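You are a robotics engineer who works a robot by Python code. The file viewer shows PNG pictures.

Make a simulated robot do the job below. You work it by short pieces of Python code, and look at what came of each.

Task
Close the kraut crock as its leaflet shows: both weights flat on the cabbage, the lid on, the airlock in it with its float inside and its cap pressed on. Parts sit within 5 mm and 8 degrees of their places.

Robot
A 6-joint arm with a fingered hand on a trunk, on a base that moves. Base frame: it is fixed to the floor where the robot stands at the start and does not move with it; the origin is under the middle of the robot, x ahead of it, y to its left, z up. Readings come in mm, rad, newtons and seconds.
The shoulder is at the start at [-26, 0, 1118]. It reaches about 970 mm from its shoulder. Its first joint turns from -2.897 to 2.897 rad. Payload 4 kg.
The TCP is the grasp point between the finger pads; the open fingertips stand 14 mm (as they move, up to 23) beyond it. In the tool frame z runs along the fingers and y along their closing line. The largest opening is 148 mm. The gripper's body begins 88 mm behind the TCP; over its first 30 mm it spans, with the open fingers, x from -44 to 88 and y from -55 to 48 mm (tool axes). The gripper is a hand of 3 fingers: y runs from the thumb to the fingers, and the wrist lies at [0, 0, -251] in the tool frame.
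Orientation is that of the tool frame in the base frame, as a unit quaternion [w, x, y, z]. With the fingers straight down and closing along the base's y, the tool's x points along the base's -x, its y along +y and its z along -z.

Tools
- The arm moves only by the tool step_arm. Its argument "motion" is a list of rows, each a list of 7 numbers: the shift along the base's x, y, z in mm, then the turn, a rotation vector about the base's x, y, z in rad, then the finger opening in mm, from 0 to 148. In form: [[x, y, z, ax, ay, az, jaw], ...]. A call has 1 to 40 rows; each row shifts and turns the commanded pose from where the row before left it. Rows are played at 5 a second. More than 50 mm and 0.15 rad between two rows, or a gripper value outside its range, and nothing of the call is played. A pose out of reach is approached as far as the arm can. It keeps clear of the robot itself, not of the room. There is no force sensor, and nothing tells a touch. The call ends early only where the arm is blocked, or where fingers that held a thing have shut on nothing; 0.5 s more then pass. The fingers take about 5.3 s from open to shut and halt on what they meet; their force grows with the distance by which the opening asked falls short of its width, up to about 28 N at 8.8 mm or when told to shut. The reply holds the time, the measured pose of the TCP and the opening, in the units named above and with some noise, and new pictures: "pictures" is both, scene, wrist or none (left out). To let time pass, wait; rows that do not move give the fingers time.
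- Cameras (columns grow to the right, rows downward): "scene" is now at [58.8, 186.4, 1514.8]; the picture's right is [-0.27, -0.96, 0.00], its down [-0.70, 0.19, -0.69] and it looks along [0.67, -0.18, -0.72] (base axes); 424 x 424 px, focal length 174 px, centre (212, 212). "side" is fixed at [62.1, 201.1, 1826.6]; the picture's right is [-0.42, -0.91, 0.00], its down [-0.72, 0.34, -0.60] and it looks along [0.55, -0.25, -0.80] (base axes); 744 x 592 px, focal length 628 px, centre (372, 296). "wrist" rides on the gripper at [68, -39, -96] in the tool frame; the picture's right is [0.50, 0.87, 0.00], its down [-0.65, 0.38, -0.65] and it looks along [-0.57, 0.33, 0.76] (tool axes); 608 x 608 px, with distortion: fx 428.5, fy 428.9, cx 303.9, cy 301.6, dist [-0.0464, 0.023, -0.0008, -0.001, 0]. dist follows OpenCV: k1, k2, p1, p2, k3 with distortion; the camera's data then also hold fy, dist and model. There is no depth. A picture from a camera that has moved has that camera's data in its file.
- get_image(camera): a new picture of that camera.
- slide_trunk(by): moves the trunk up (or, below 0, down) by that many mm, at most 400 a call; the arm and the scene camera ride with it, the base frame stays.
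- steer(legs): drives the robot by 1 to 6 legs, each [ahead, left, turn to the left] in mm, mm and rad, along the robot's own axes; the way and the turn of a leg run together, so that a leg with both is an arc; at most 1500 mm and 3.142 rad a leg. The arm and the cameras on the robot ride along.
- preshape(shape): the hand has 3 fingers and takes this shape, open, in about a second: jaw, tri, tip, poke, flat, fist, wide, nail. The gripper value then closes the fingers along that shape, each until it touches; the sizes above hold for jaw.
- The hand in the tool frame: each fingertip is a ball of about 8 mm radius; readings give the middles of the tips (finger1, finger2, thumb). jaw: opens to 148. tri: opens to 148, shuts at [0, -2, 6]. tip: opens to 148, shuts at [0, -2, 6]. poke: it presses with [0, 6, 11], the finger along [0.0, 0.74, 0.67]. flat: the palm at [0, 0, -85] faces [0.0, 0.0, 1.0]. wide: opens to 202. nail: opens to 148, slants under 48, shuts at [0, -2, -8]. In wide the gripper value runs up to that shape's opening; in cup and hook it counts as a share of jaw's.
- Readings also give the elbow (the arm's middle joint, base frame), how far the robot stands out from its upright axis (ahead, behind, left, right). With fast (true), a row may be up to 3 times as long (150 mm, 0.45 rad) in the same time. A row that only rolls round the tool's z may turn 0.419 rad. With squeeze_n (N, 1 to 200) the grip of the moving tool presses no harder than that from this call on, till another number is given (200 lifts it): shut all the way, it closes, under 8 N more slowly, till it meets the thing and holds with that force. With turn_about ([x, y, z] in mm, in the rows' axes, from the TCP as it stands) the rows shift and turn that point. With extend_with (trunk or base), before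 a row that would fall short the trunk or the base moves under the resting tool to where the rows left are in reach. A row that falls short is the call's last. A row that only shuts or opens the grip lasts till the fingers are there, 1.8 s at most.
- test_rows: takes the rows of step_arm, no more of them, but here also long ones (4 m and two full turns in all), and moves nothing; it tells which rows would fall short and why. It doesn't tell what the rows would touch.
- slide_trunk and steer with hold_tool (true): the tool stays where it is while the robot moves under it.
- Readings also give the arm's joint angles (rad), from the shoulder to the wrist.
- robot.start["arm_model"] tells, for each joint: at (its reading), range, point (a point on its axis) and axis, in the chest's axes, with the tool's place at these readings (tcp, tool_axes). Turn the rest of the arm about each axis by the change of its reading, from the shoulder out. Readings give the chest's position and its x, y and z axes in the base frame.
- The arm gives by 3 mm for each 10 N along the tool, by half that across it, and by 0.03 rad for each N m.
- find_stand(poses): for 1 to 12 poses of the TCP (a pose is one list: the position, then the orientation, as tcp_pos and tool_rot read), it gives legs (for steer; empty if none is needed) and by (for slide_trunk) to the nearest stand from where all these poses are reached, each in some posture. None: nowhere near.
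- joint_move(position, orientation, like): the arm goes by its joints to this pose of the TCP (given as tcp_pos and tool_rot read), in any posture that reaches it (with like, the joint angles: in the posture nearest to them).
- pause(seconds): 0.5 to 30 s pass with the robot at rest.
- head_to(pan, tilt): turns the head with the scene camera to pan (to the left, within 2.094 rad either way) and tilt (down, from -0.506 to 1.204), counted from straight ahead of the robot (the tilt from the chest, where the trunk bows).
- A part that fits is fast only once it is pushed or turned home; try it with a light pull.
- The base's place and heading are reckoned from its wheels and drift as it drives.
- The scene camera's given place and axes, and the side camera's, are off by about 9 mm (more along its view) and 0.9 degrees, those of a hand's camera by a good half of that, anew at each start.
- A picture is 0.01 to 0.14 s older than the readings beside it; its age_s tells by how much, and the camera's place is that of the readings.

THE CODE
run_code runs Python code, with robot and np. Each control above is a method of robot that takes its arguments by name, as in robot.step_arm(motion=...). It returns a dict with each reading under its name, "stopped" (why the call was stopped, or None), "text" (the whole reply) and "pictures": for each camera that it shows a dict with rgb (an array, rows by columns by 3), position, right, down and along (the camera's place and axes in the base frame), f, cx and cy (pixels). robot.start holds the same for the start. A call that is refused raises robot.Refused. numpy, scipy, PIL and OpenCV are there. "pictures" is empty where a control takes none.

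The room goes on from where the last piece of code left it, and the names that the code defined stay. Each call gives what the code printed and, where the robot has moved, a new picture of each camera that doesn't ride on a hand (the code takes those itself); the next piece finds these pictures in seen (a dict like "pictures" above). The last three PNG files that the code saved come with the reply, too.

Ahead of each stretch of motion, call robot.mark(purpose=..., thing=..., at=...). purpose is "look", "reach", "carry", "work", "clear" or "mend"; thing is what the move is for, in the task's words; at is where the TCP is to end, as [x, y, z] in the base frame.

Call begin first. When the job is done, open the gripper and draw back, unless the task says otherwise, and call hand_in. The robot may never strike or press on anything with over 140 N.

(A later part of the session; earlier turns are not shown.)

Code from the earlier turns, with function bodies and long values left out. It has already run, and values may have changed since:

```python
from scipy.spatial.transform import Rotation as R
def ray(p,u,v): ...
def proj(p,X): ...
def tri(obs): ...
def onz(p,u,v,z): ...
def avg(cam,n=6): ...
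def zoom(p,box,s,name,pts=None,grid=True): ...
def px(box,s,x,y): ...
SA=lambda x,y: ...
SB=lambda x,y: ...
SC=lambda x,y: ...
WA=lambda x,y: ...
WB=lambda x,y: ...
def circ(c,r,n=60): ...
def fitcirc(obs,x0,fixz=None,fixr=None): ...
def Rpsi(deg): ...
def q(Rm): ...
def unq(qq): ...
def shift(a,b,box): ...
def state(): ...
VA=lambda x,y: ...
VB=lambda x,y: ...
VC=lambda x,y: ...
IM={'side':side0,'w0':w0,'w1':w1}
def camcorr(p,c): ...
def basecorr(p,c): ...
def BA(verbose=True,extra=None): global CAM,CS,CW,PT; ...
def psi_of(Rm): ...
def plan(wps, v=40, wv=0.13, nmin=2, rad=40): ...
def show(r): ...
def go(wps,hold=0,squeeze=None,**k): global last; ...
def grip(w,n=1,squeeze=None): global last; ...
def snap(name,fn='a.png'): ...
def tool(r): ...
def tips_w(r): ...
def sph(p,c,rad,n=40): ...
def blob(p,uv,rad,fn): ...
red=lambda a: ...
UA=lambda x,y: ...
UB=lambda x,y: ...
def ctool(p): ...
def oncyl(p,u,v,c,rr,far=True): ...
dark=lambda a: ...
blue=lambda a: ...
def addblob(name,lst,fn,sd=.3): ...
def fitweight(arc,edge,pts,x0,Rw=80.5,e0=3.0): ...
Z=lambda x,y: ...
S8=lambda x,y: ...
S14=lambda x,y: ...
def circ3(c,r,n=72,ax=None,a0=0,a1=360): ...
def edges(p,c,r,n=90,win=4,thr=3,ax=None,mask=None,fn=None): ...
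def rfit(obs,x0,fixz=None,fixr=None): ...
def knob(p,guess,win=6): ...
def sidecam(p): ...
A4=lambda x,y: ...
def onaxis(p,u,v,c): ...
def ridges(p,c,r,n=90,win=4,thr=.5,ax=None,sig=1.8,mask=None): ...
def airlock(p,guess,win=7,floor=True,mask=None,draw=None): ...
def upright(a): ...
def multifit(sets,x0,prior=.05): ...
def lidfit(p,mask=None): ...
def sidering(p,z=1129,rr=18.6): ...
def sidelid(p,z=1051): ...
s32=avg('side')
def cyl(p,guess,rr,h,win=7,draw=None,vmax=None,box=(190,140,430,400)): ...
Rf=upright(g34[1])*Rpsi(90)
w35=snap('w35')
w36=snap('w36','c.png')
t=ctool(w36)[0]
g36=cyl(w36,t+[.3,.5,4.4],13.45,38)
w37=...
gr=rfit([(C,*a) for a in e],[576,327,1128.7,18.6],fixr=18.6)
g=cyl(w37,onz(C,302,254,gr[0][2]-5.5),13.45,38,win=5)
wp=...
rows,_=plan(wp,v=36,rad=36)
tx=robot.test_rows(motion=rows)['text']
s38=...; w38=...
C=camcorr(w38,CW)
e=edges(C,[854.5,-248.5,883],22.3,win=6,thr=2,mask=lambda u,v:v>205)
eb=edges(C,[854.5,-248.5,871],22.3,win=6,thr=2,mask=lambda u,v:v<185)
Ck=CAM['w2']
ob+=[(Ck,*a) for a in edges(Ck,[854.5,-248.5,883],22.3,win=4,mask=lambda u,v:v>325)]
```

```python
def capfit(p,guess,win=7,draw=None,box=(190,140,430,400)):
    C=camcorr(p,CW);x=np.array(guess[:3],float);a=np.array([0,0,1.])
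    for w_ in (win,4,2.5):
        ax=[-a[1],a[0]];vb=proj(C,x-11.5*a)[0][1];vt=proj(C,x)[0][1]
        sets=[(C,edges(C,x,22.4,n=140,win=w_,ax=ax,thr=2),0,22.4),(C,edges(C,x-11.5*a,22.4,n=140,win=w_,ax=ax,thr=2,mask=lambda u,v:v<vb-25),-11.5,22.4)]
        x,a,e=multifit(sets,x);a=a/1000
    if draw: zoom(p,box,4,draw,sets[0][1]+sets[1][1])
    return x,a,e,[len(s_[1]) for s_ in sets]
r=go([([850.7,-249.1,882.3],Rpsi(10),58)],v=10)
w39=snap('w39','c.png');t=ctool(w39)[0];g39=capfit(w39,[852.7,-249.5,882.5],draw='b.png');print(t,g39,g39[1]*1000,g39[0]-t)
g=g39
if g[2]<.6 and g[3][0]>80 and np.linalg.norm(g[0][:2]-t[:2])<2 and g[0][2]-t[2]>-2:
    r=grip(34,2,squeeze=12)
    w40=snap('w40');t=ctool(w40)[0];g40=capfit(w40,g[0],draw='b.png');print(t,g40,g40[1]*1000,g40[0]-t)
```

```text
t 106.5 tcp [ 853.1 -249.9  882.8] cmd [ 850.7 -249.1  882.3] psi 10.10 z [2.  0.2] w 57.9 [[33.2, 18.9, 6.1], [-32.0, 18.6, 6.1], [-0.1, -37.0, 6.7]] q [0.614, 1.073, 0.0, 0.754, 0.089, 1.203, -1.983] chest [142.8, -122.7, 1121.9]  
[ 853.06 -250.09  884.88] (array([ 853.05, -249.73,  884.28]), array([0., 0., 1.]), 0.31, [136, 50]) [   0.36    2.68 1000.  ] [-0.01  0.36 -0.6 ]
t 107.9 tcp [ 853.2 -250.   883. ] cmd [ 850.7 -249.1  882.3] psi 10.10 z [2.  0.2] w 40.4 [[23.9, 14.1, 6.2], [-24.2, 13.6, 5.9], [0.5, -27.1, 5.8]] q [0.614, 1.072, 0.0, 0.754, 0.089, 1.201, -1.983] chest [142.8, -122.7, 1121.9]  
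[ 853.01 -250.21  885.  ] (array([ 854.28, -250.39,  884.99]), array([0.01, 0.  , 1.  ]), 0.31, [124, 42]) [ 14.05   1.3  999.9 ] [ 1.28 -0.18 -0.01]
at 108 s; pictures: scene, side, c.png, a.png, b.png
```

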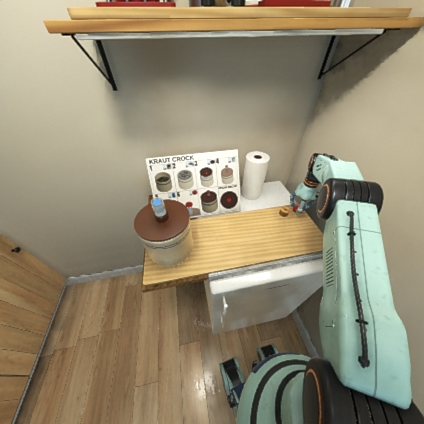

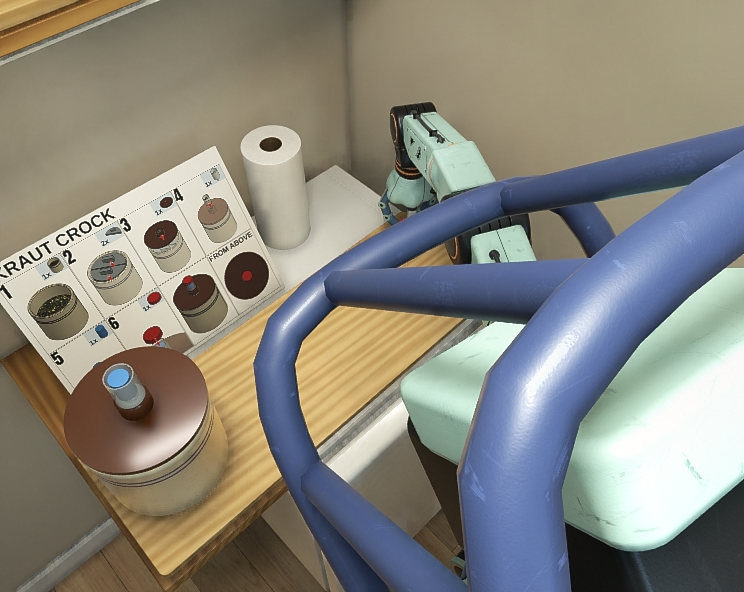

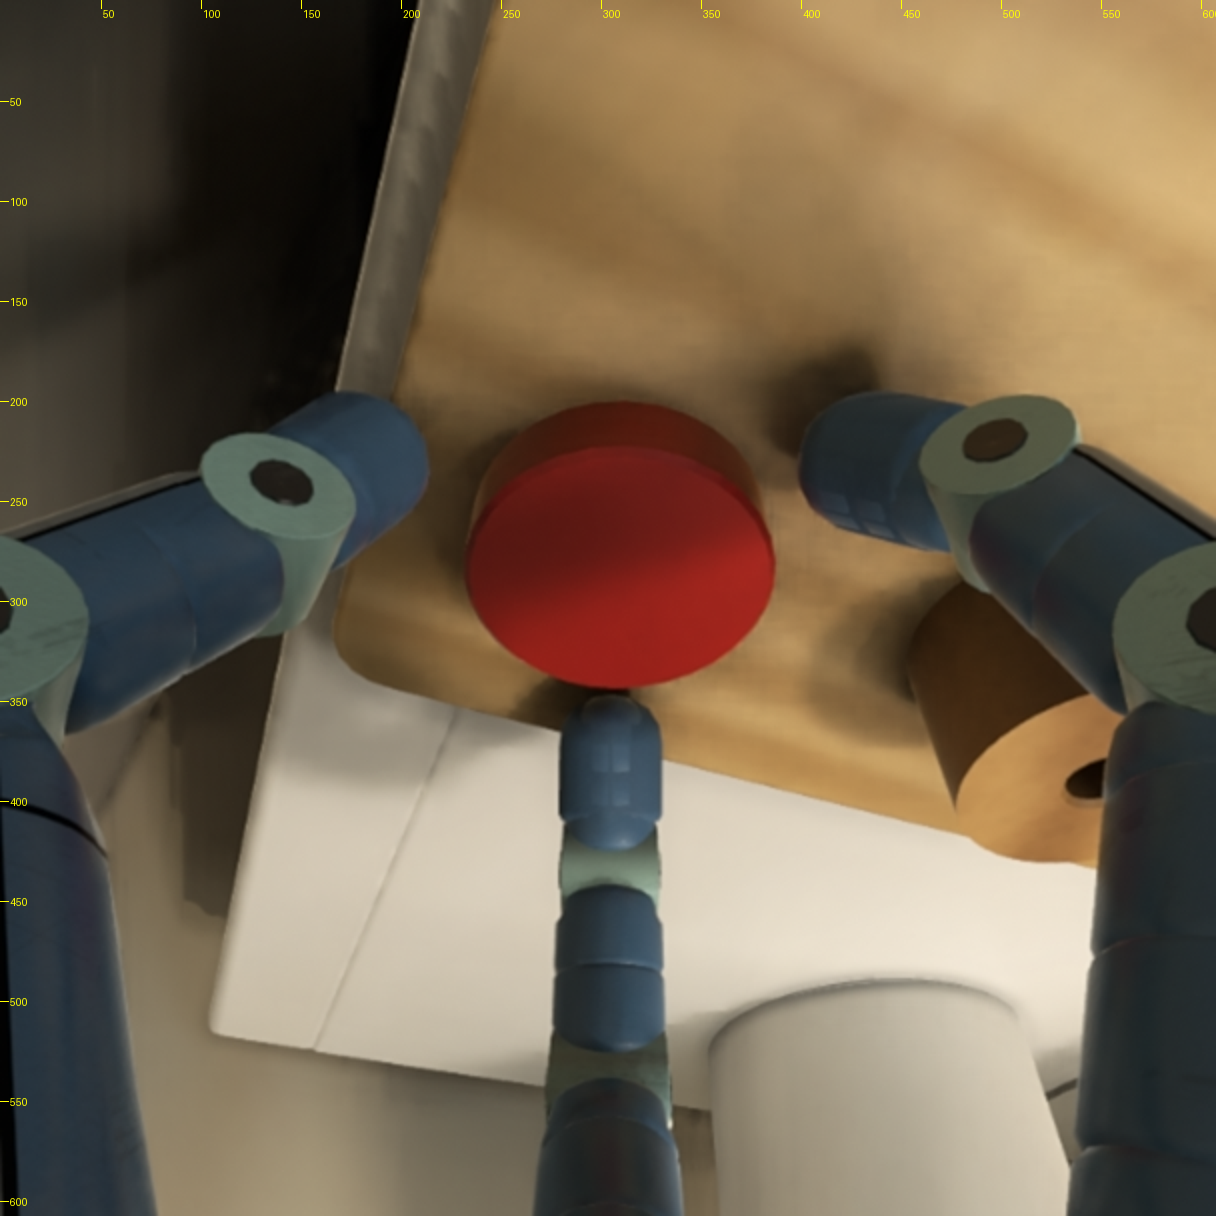

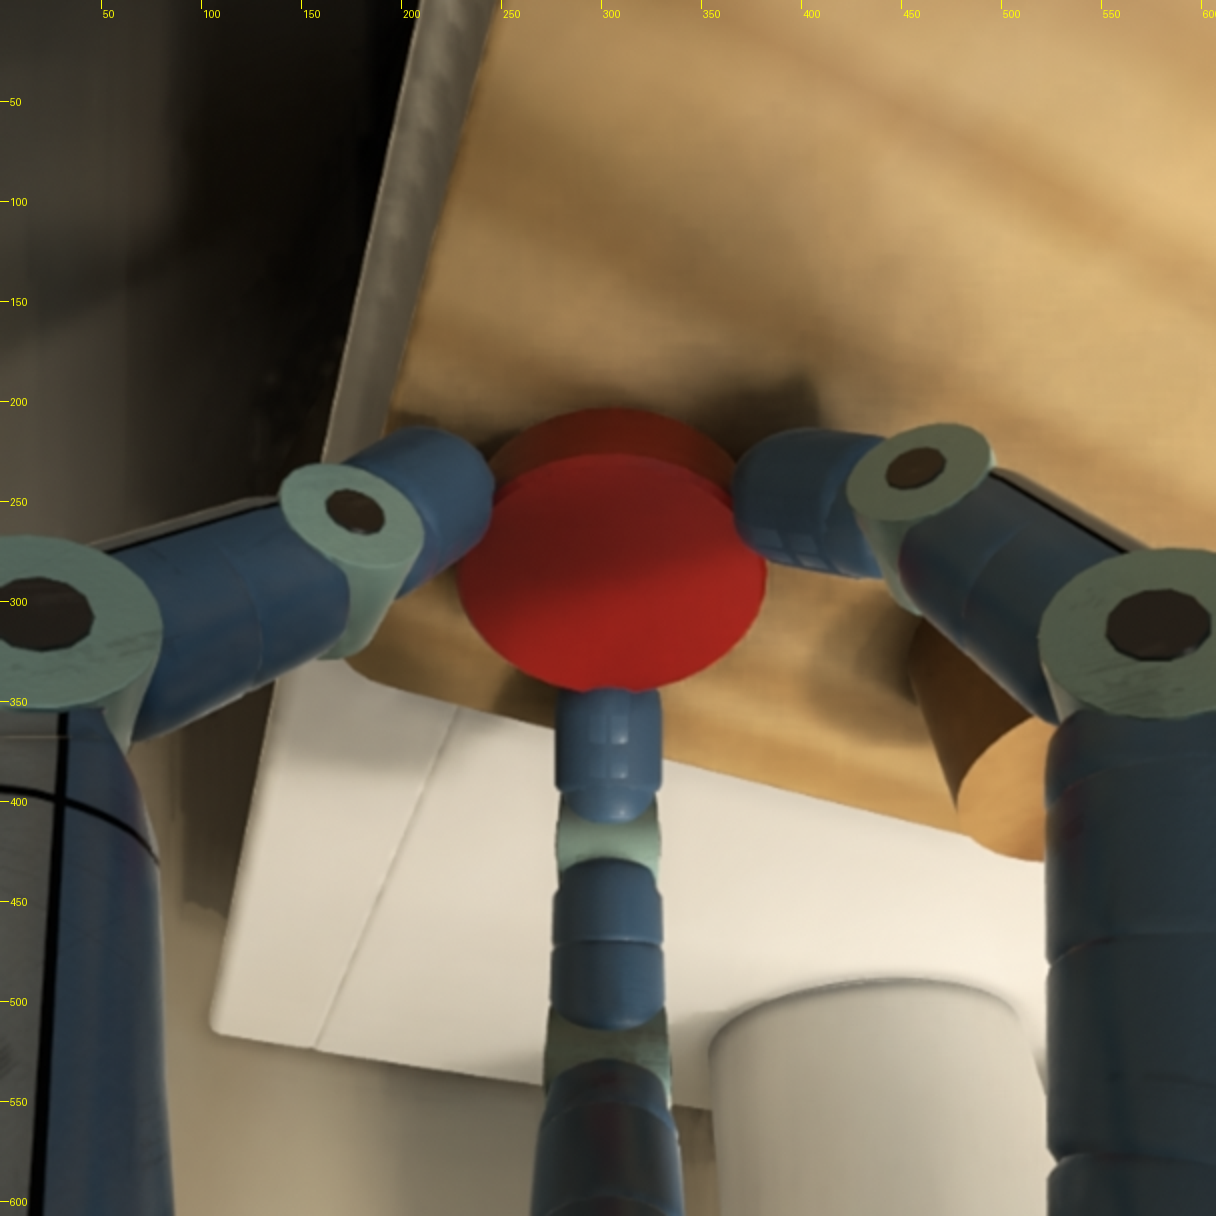

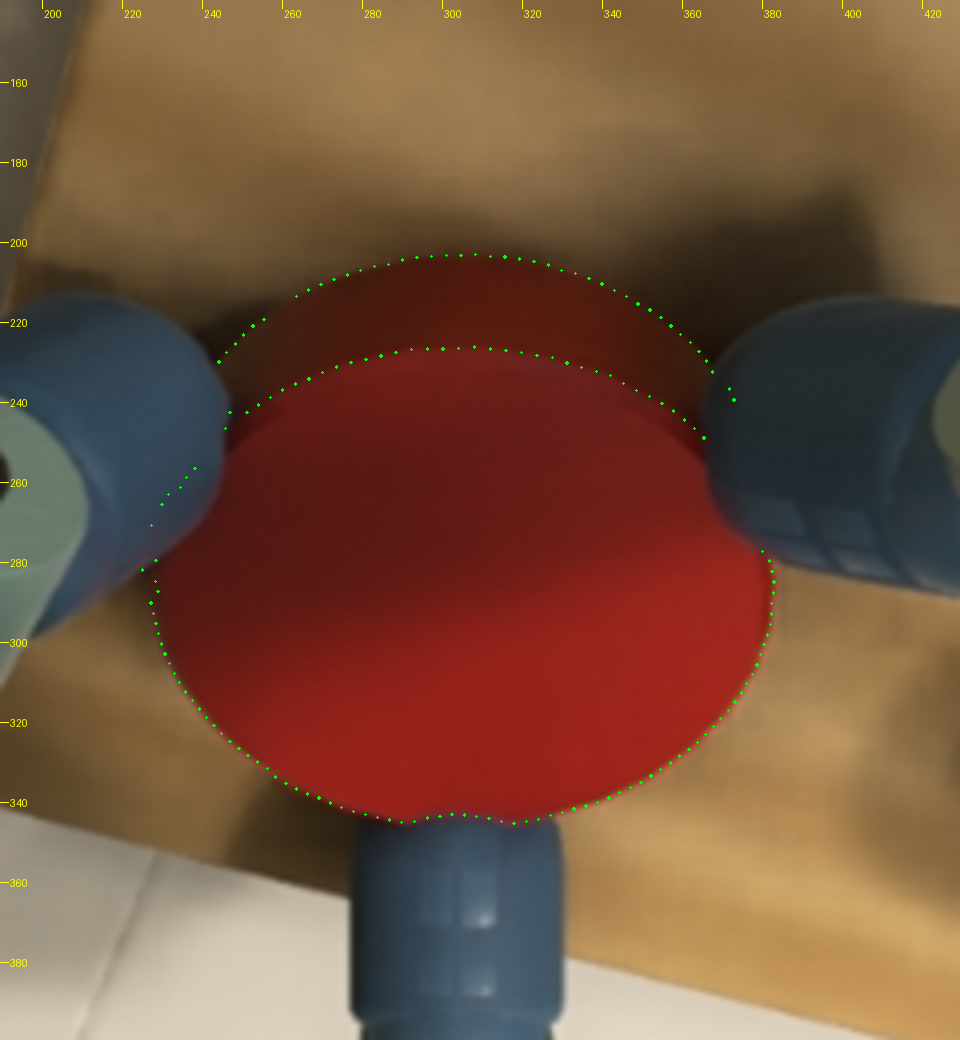

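```python
robot.mark(purpose='carry',thing='cap',at=[577,327,1131])
d40=g40[0]-ctool(w40)[0]
r=go([([848,-247.5,915],Rpsi(10),34)],v=12)
w41=snap('w41','c.png');t=ctool(w41)[0];g41=capfit(w41,t+d40,draw='b.png');d41=g41[0]-t;print(t,g41,g41[1]*1000,d41)
if g41[2]<.6 and g41[3][0]>90 and np.linalg.norm(d41-d40)<1.2 and g41[1][2]>.998:
    Rc=R.from_euler('z',80,degrees=True)*upright(g41[1])*Rpsi(10)
    r=go([([820,-205,1010],Rpsi(18),34),([645,180,1172],Rpsi(70),34),([574.6,326.6,1174],Rc,34),([574.6,326.6,1149],Rc,34)],v=32,rad=50)
    w42=snap('w42');t=ctool(w42)[0];g42=capfit(w42,t+R.from_euler('z',80,degrees=True).apply(d41),draw='b.png',box=(190,100,430,400));print(t,g42,g42[1]*1000,g42[0]-t);print(lidfit(w42,lambda u,v:False))
    s42=avg('side');zoom(s42,(60,315,180,430),9,'c.png')
```

```text
t 109.3 tcp [ 852.  -249.6  915.6] cmd [ 848.  -247.5  915. ] psi 10.10 z [2.  0.2] w 40.3 [[23.9, 14.1, 6.2], [-24.2, 13.6, 5.9], [0.5, -27.1, 5.8]] q [0.618, 1.021, 0.0, 0.766, 0.087, 1.241, -1.981] chest [142.8, -122.7, 1121.9]  
[ 852.21 -247.71  916.55] (array([ 853.56, -247.86,  916.44]), array([ 0.01, -0.  ,  1.  ]), 0.24, [121, 44]) [ 11.01  -0.78 999.94] [ 1.35 -0.15 -0.11]
t 114.9 tcp [ 577.2  326.7 1148.7] cmd [ 574.6  326.6 1149. ] psi 90.08 z [-1.4  4.2] w 40.5 [[24.8, 13.0, 5.0], [-24.0, 13.8, 4.7], [0.8, -27.4, 5.8]] q [-0.443, 0.494, 0.0, 1.063, -0.056, 1.457, -2.29] chest [142.8, -122.7, 1121.9]  
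[ 577.05  325.69 1150.19] (array([ 577.49,  326.82, 1150.28]), array([0.01, 0.  , 1.  ]), 0.14, [116, 44]) [  6.12   2.63 999.98] [0.44 1.13 0.09]
((array([ 576.62,  326.95, 1051.13,   96.34]), 0.15, 92), None)
at 115 s; pictures: scene, side, a.png, b.png, c.png
```

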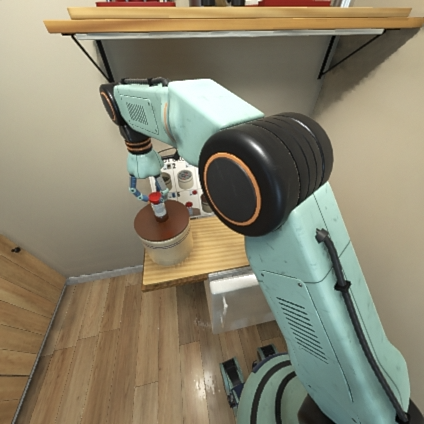

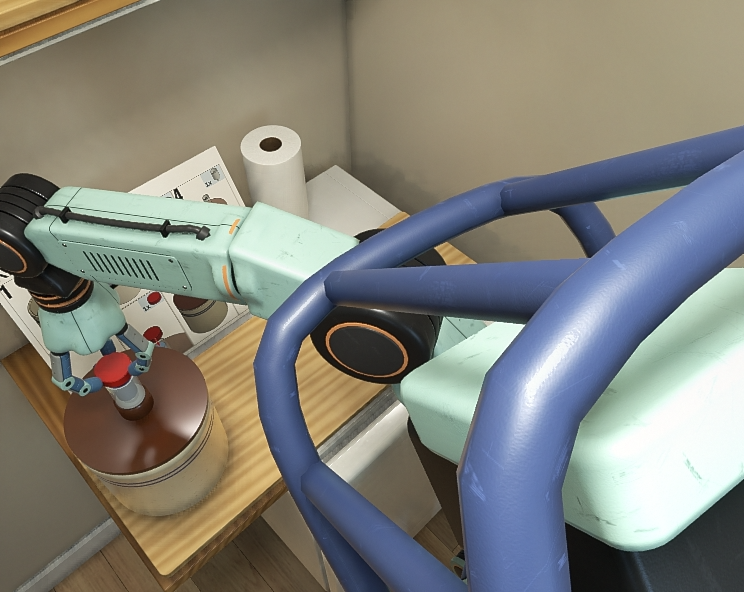

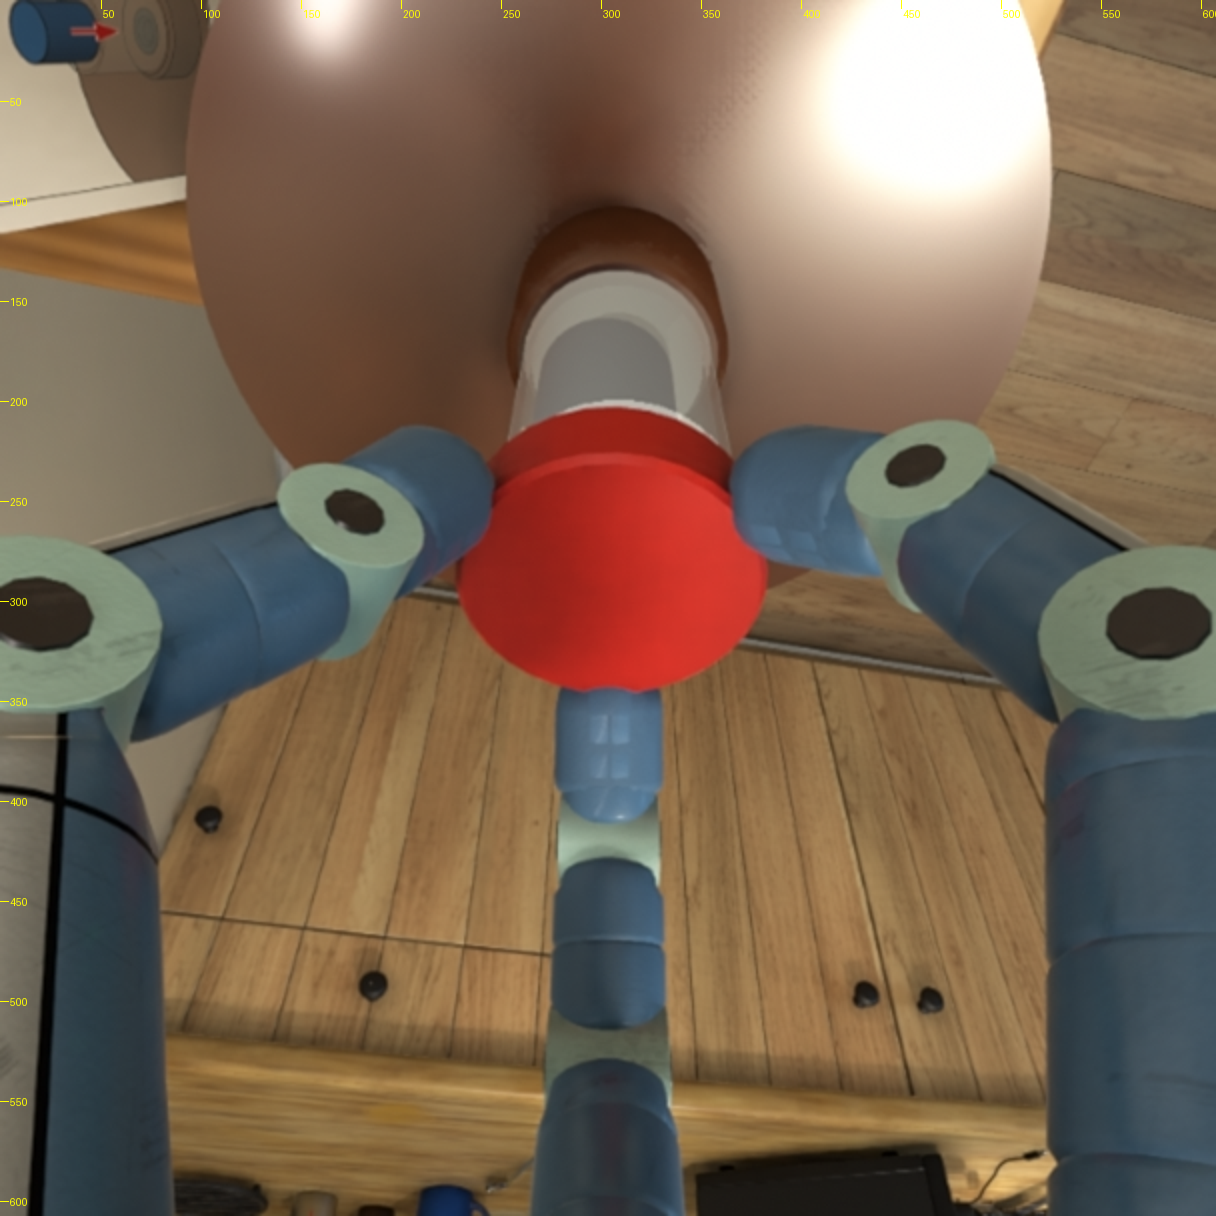

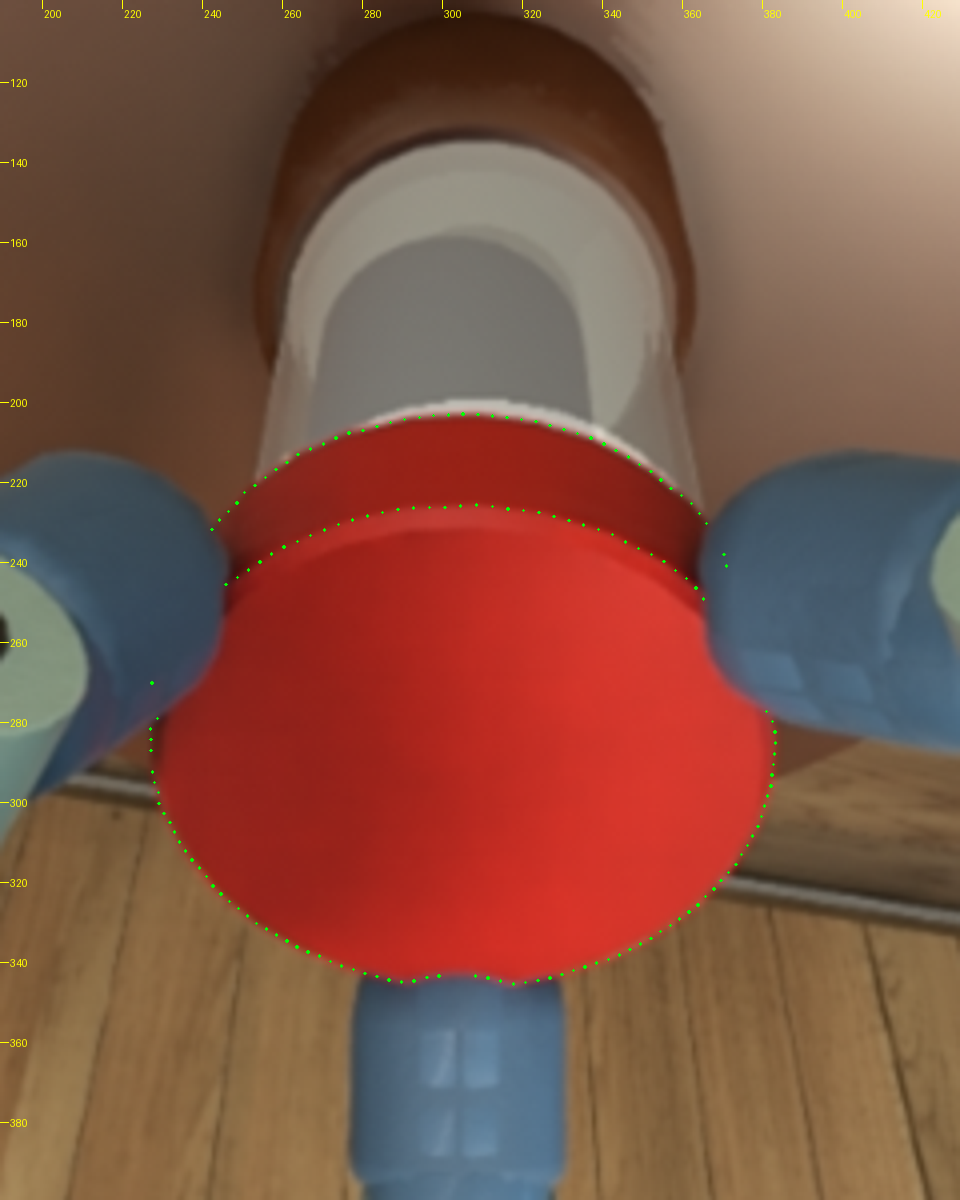

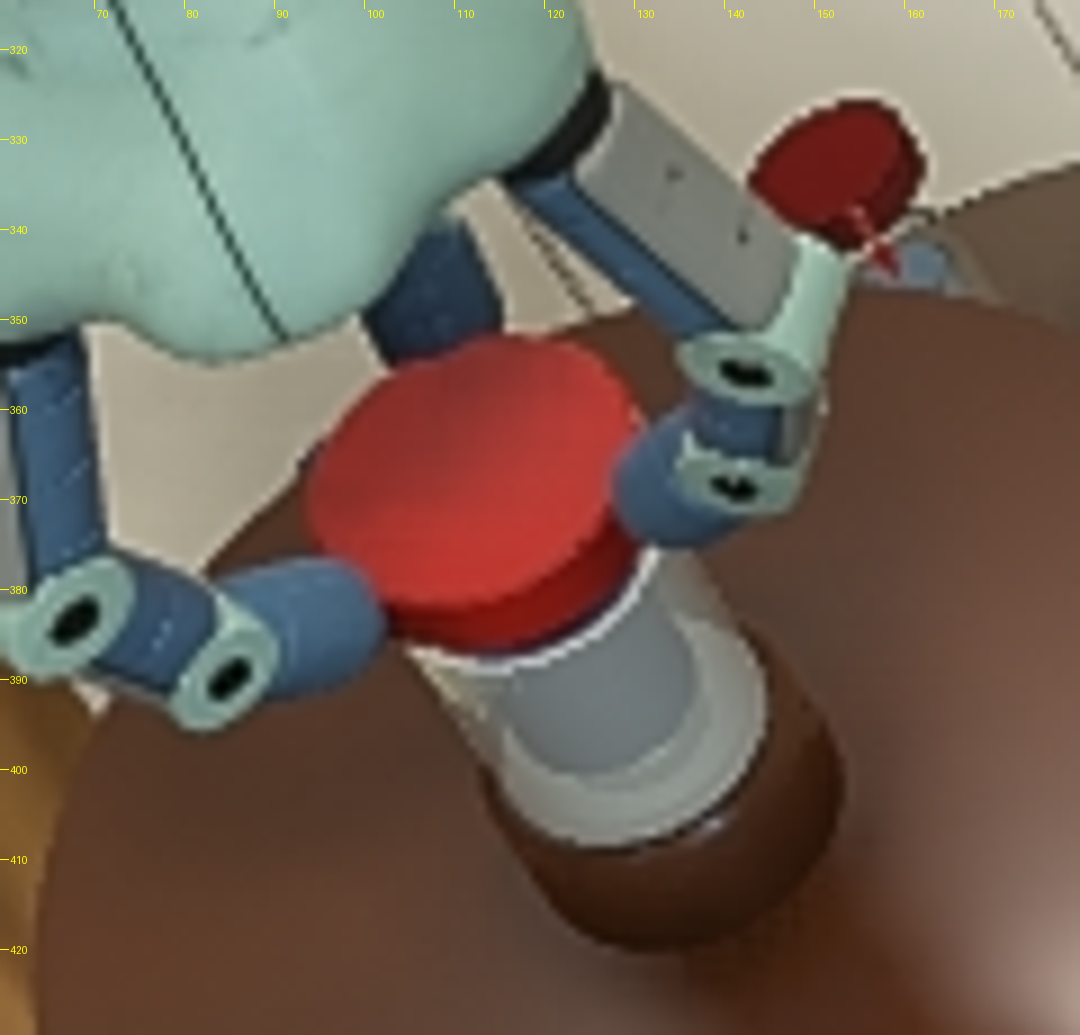

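```python
def stack(p,x0,rim=True):
    C=camcorr(p,CW);x=np.array(x0,float)
    for w_ in (4,2):
        vb=proj(C,x-[0,0,52])[0][1]
        sets=[(C,edges(C,x-[0,0,52],19.5,n=140,win=w_,mask=lambda u,v:v<vb-10),-52,19.5),(C,edges(C,x-[0,0,49],17.8,n=140,win=min(w_,2.5),thr=1,mask=lambda u,v:v<vb-15),-49,17.8),(C,edges(C,x-[0,0,78],96.1,n=200,win=w_+2),-78,96.1)]
        x,a,e=multifit(sets,x,prior=.002)
    return x,a,e
for nm,p in [('w35',w35),('w37',w37),('w42',w42)]:
    x=stack(p,[577,327,1128.7]);C=camcorr(p,CW);print(nm,x)
    if nm!='w42': e=ridges(C,x[0],18.6,win=4,thr=2);print('  rim',rfit([(C,*a) for a in e],[*x[0],18.6],fixz=x[0][2]))
C=camcorr(w42,CW);print('rim near pt',oncyl(C,*px((190,100),4,478,399),x[0],19.5,False))
Cs=sidecam(s42);e=edges(Cs,[575.8,326,1150.3],22.4,n=80,win=2.5,mask=lambda u,v:(u<103 and v<374) or (u>116 and v<358) or (104<u<125 and v>372));print('cap side',rfit([(Cs,*a) for a in e],[576,326,1150.3,22.4],fixz=1150.3))
Cs=sidecam(s38);e2=ridges(Cs,[575.8,326,1129],18.6,win=3,sig=.8,thr=5);print('rim side',rfit([(Cs,*a) for a in e2],[576,326,1129,18.6],fixz=x[0][2]))
zoom(s42,(60,315,180,430),9,'c.png',e)
```

```text
w35 (array([ 576.79,  327.44, 1129.42]), array([ -4.17,   5.62, 999.98]), 0.15)
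  rim (array([ 577.12,  326.74, 1129.42,   18.46]), 0.14, 61)
w37 (array([ 578.05,  327.01, 1128.34]), array([ -3.84,   4.49, 999.98]), 0.15)
  rim (array([ 578.24,  326.56, 1128.34,   18.5 ]), 0.16, 82)
w42 (array([ 576.08,  327.42, 1129.69]), array([ -4.65,   4.52, 999.98]), 0.13)
rim near pt [ 585.9   310.57 1128.7 ]
cap side (array([ 577.62,  325.64, 1150.3 ,   22.38]), 0.1, 37)
rim side (array([ 575.55,  325.75, 1129.69,   18.65]), 0.06, 83)
at 115 s; pictures: c.png
```

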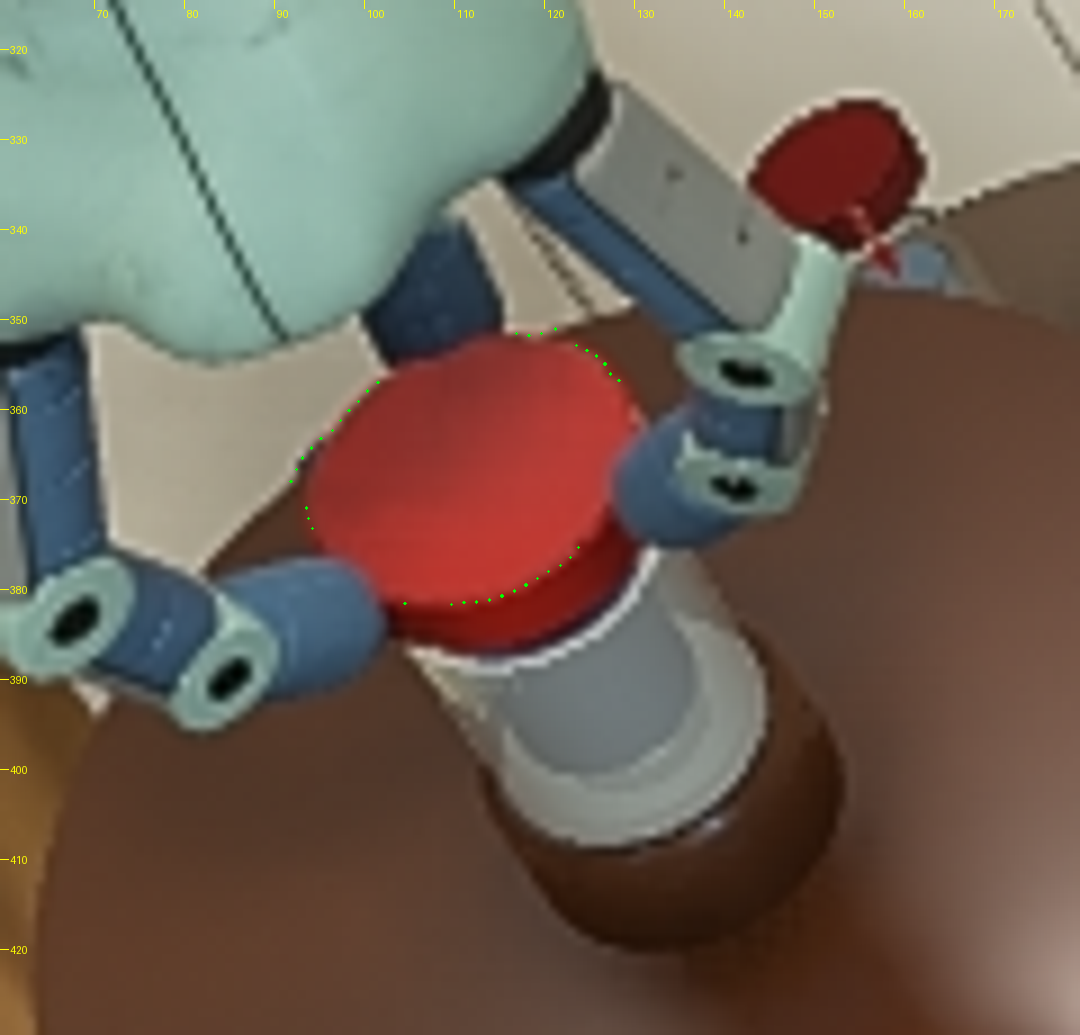

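```python
def capstate(nm):
    p=snap(nm);t=ctool(p)[0];g=capfit(p,t+[.4,1.1,.3],draw='b.png',box=(190,100,430,400));x=stack(p,[577,327,1129])
    rim=x[0]+[.27,-.57,0];print('tool',t,'cap',g[0],g[1]*1000,g[2],'in hand',g[0]-t,'\n rim',rim,x[2],'cap-rim',g[0]-rim)
    s_=avg('side');zoom(s_,(60,315,180,430),9,'c.png');SD[nm]=s_;print(' lid side',sidelid(s_));return g[0]-rim
SD={}
r=go([([573.3,326.85,1142],Rc,34)],v=5)
d=capstate('w43')
```

```text
t 116.1 tcp [ 574.8  326.5 1143.2] cmd [ 573.3   326.85 1142.  ] psi 90.00 z [-1.4  4.2] w 40.5 [[24.8, 13.0, 5.0], [-24.0, 13.8, 4.7], [0.8, -27.4, 5.8]] q [-0.443, 0.49, 0.0, 1.086, -0.056, 1.436, -2.288] chest [142.8, -122.7, 1121.9]  
tool [ 576.23  325.3  1143.08] cap [ 576.69  326.37 1143.24] [  6.34   2.57 999.98] 0.17 in hand [0.46 1.07 0.16] 
 rim [ 576.54  326.49 1128.84] 0.12 cap-rim [ 0.16 -0.12 14.41]
 lid side [ 574.83  325.71 1051.64]
at 116 s; pictures: scene, side, a.png, b.png, c.png
```

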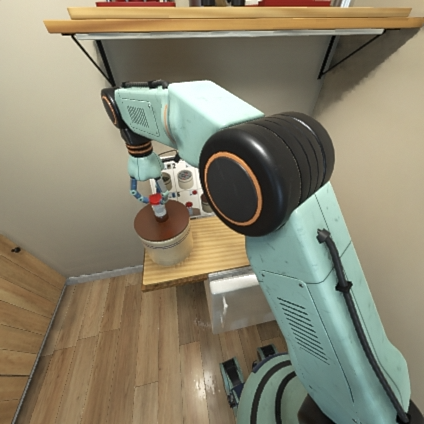

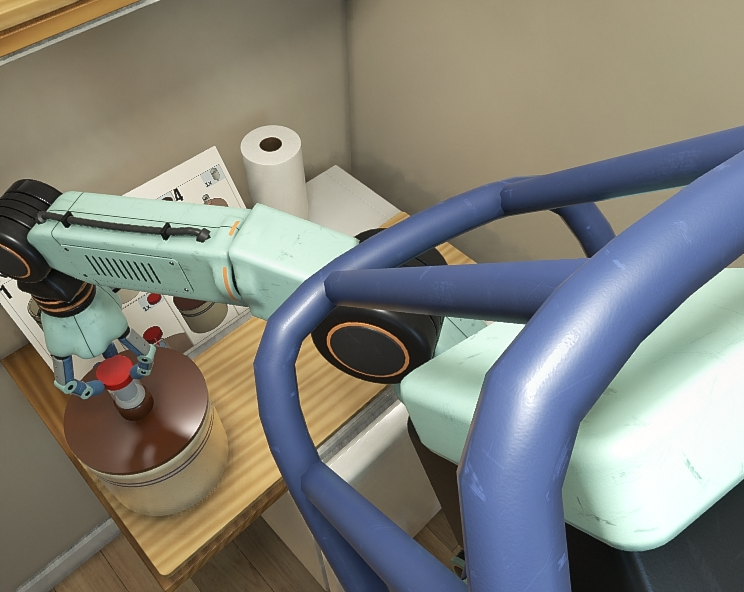

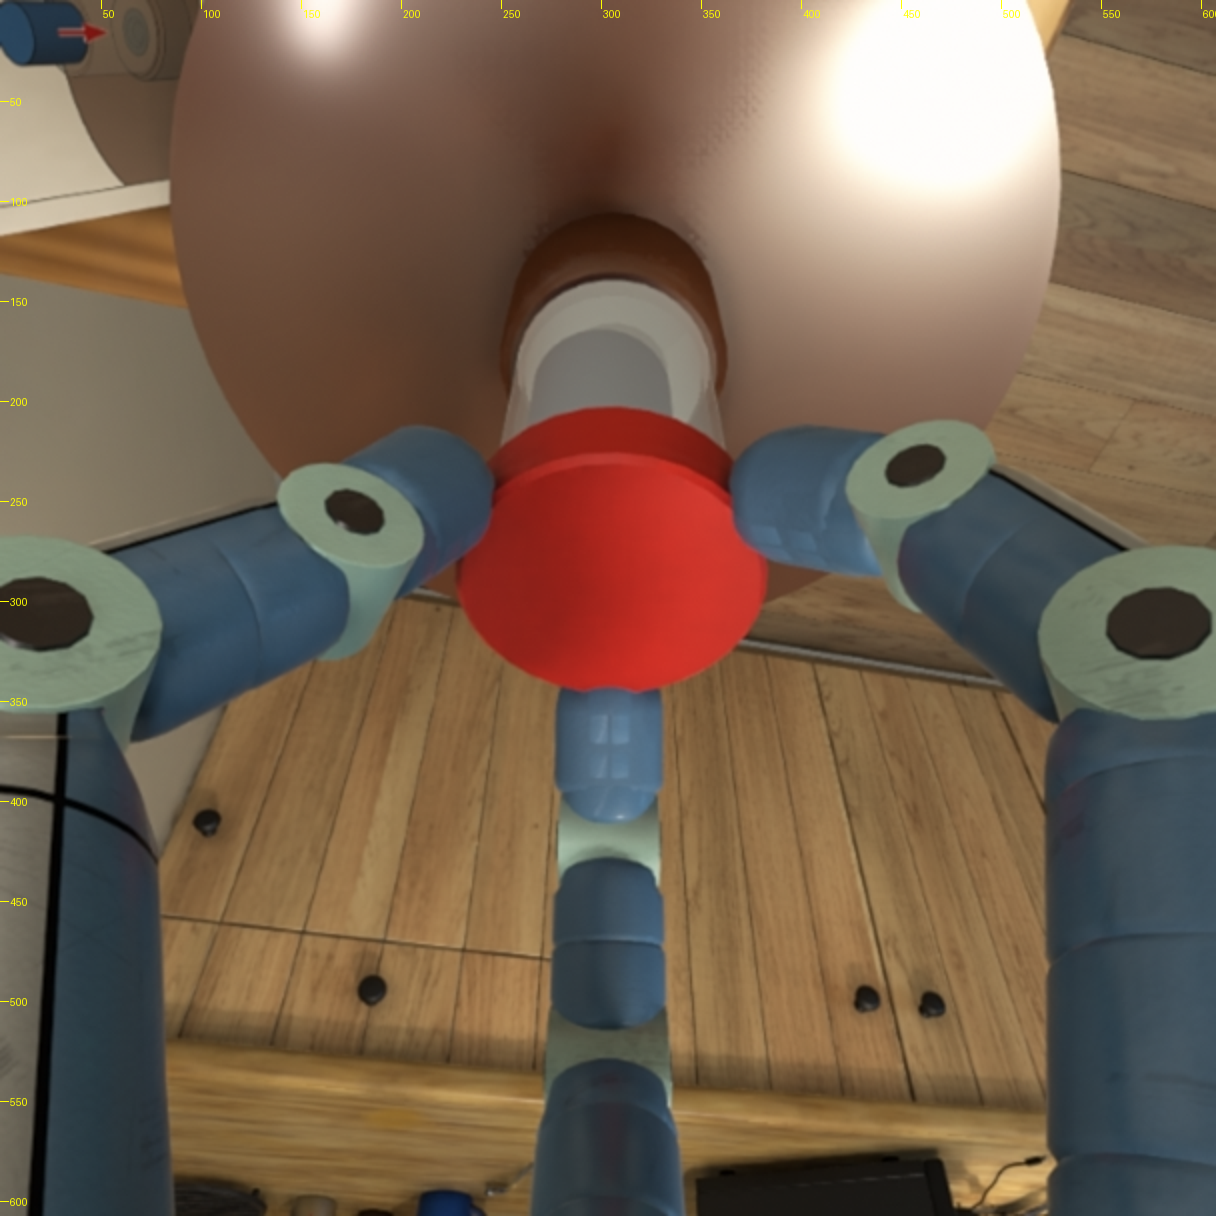

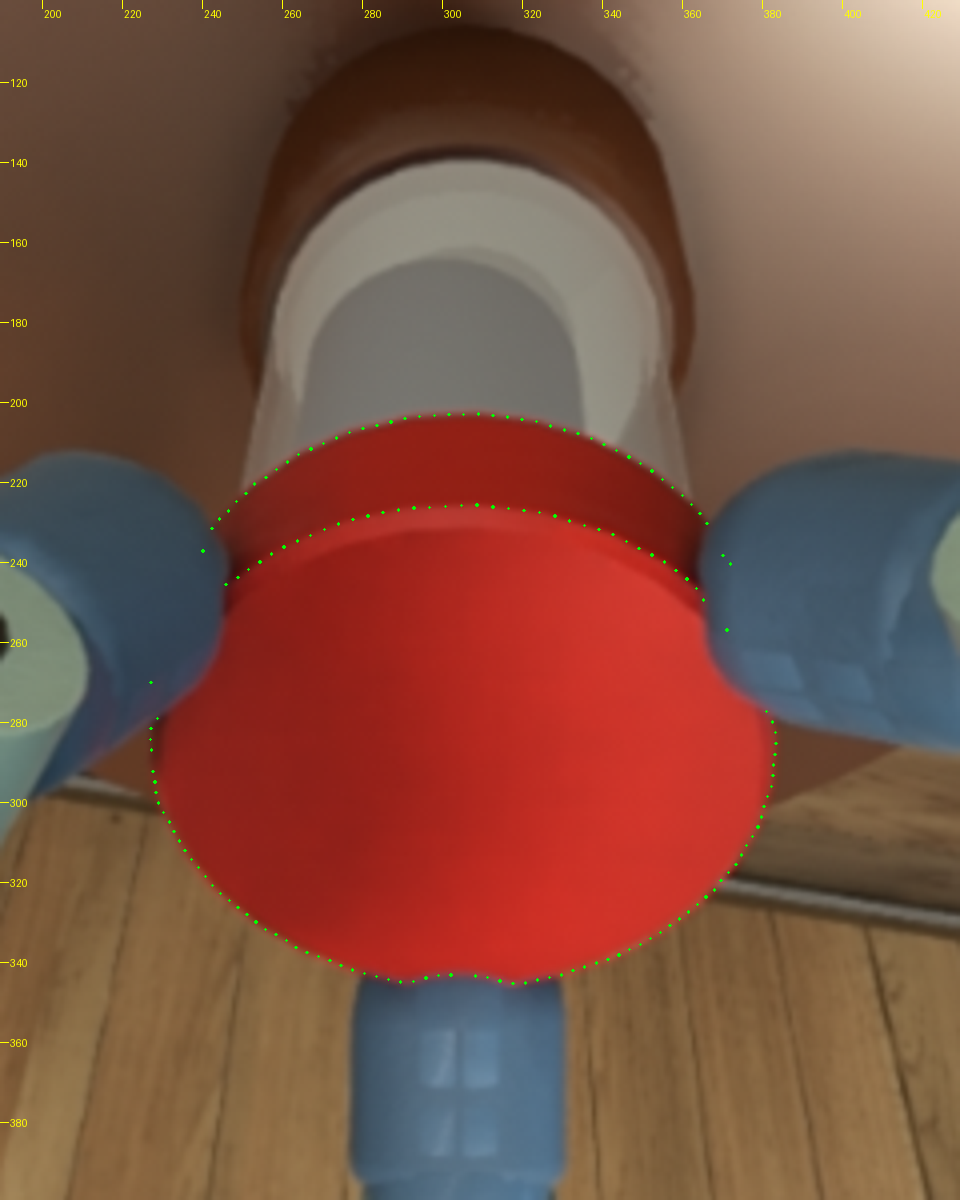

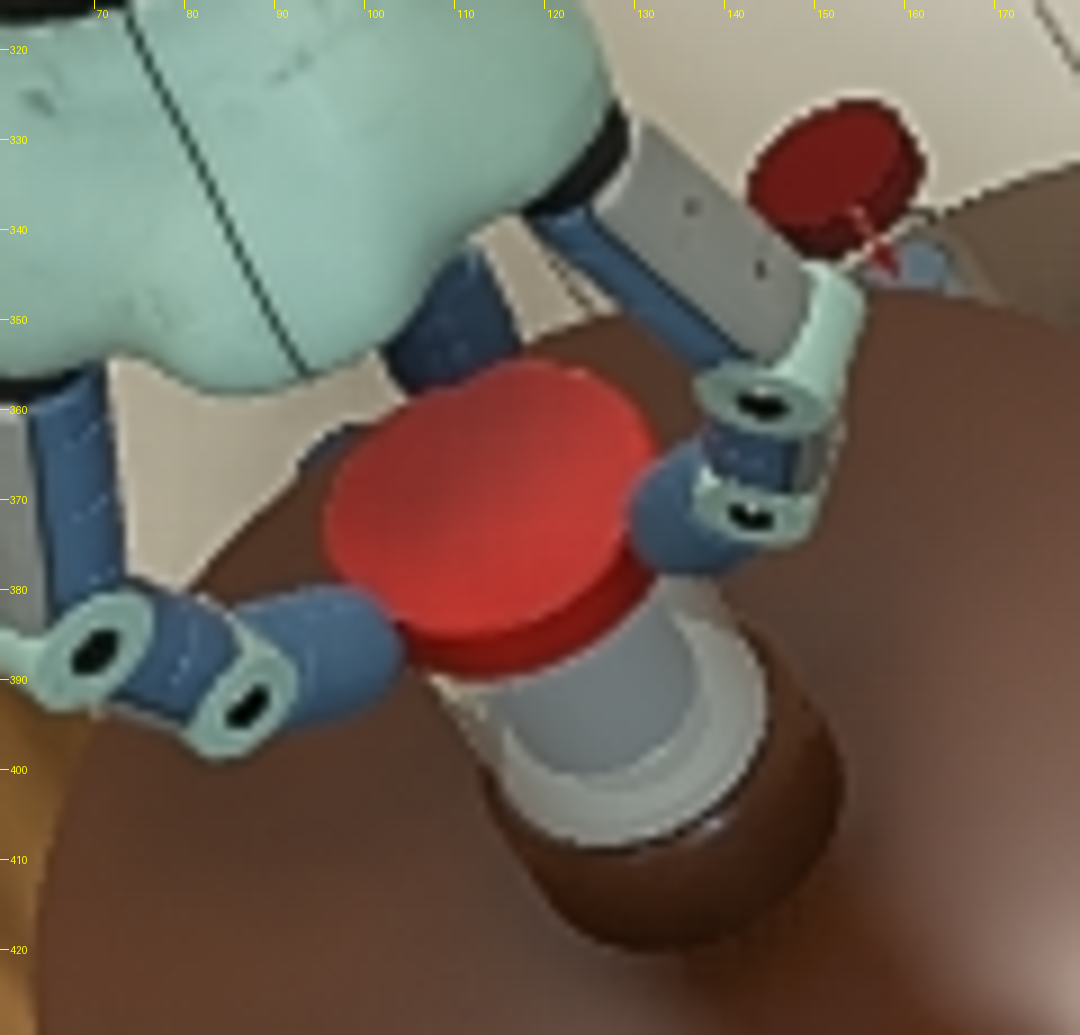

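```python
robot.mark(purpose='work',thing='cap',at=[576,325.5,1130])
r=go([([573.3,326.85,1129.5],Rc,34)],v=4)
d=capstate('w44')
```

```text
t 117.7 tcp [ 576.6  325.2 1131.1] cmd [ 573.3   326.85 1129.5 ] psi 90.16 z [1.4 7.1] w 40.8 [[24.8, 13.0, 5.0], [-24.0, 13.8, 4.7], [-0.2, -27.4, 6.2]] q [-0.443, 0.492, 0.0, 1.115, -0.056, 1.405, -2.286] chest [142.7, -122.8, 1121.9]  
tool [ 576.62  326.37 1132.42] cap [ 577.05  327.4  1133.08] [  2.29   2.32 999.99] 0.14 in hand [0.44 1.03 0.66] 
 rim [ 576.94  327.33 1128.83] 0.15 cap-rim [0.11 0.07 4.26]
 lid side [ 574.83  325.72 1051.61]
at 118 s; pictures: scene, side, a.png, b.png, c.png
```

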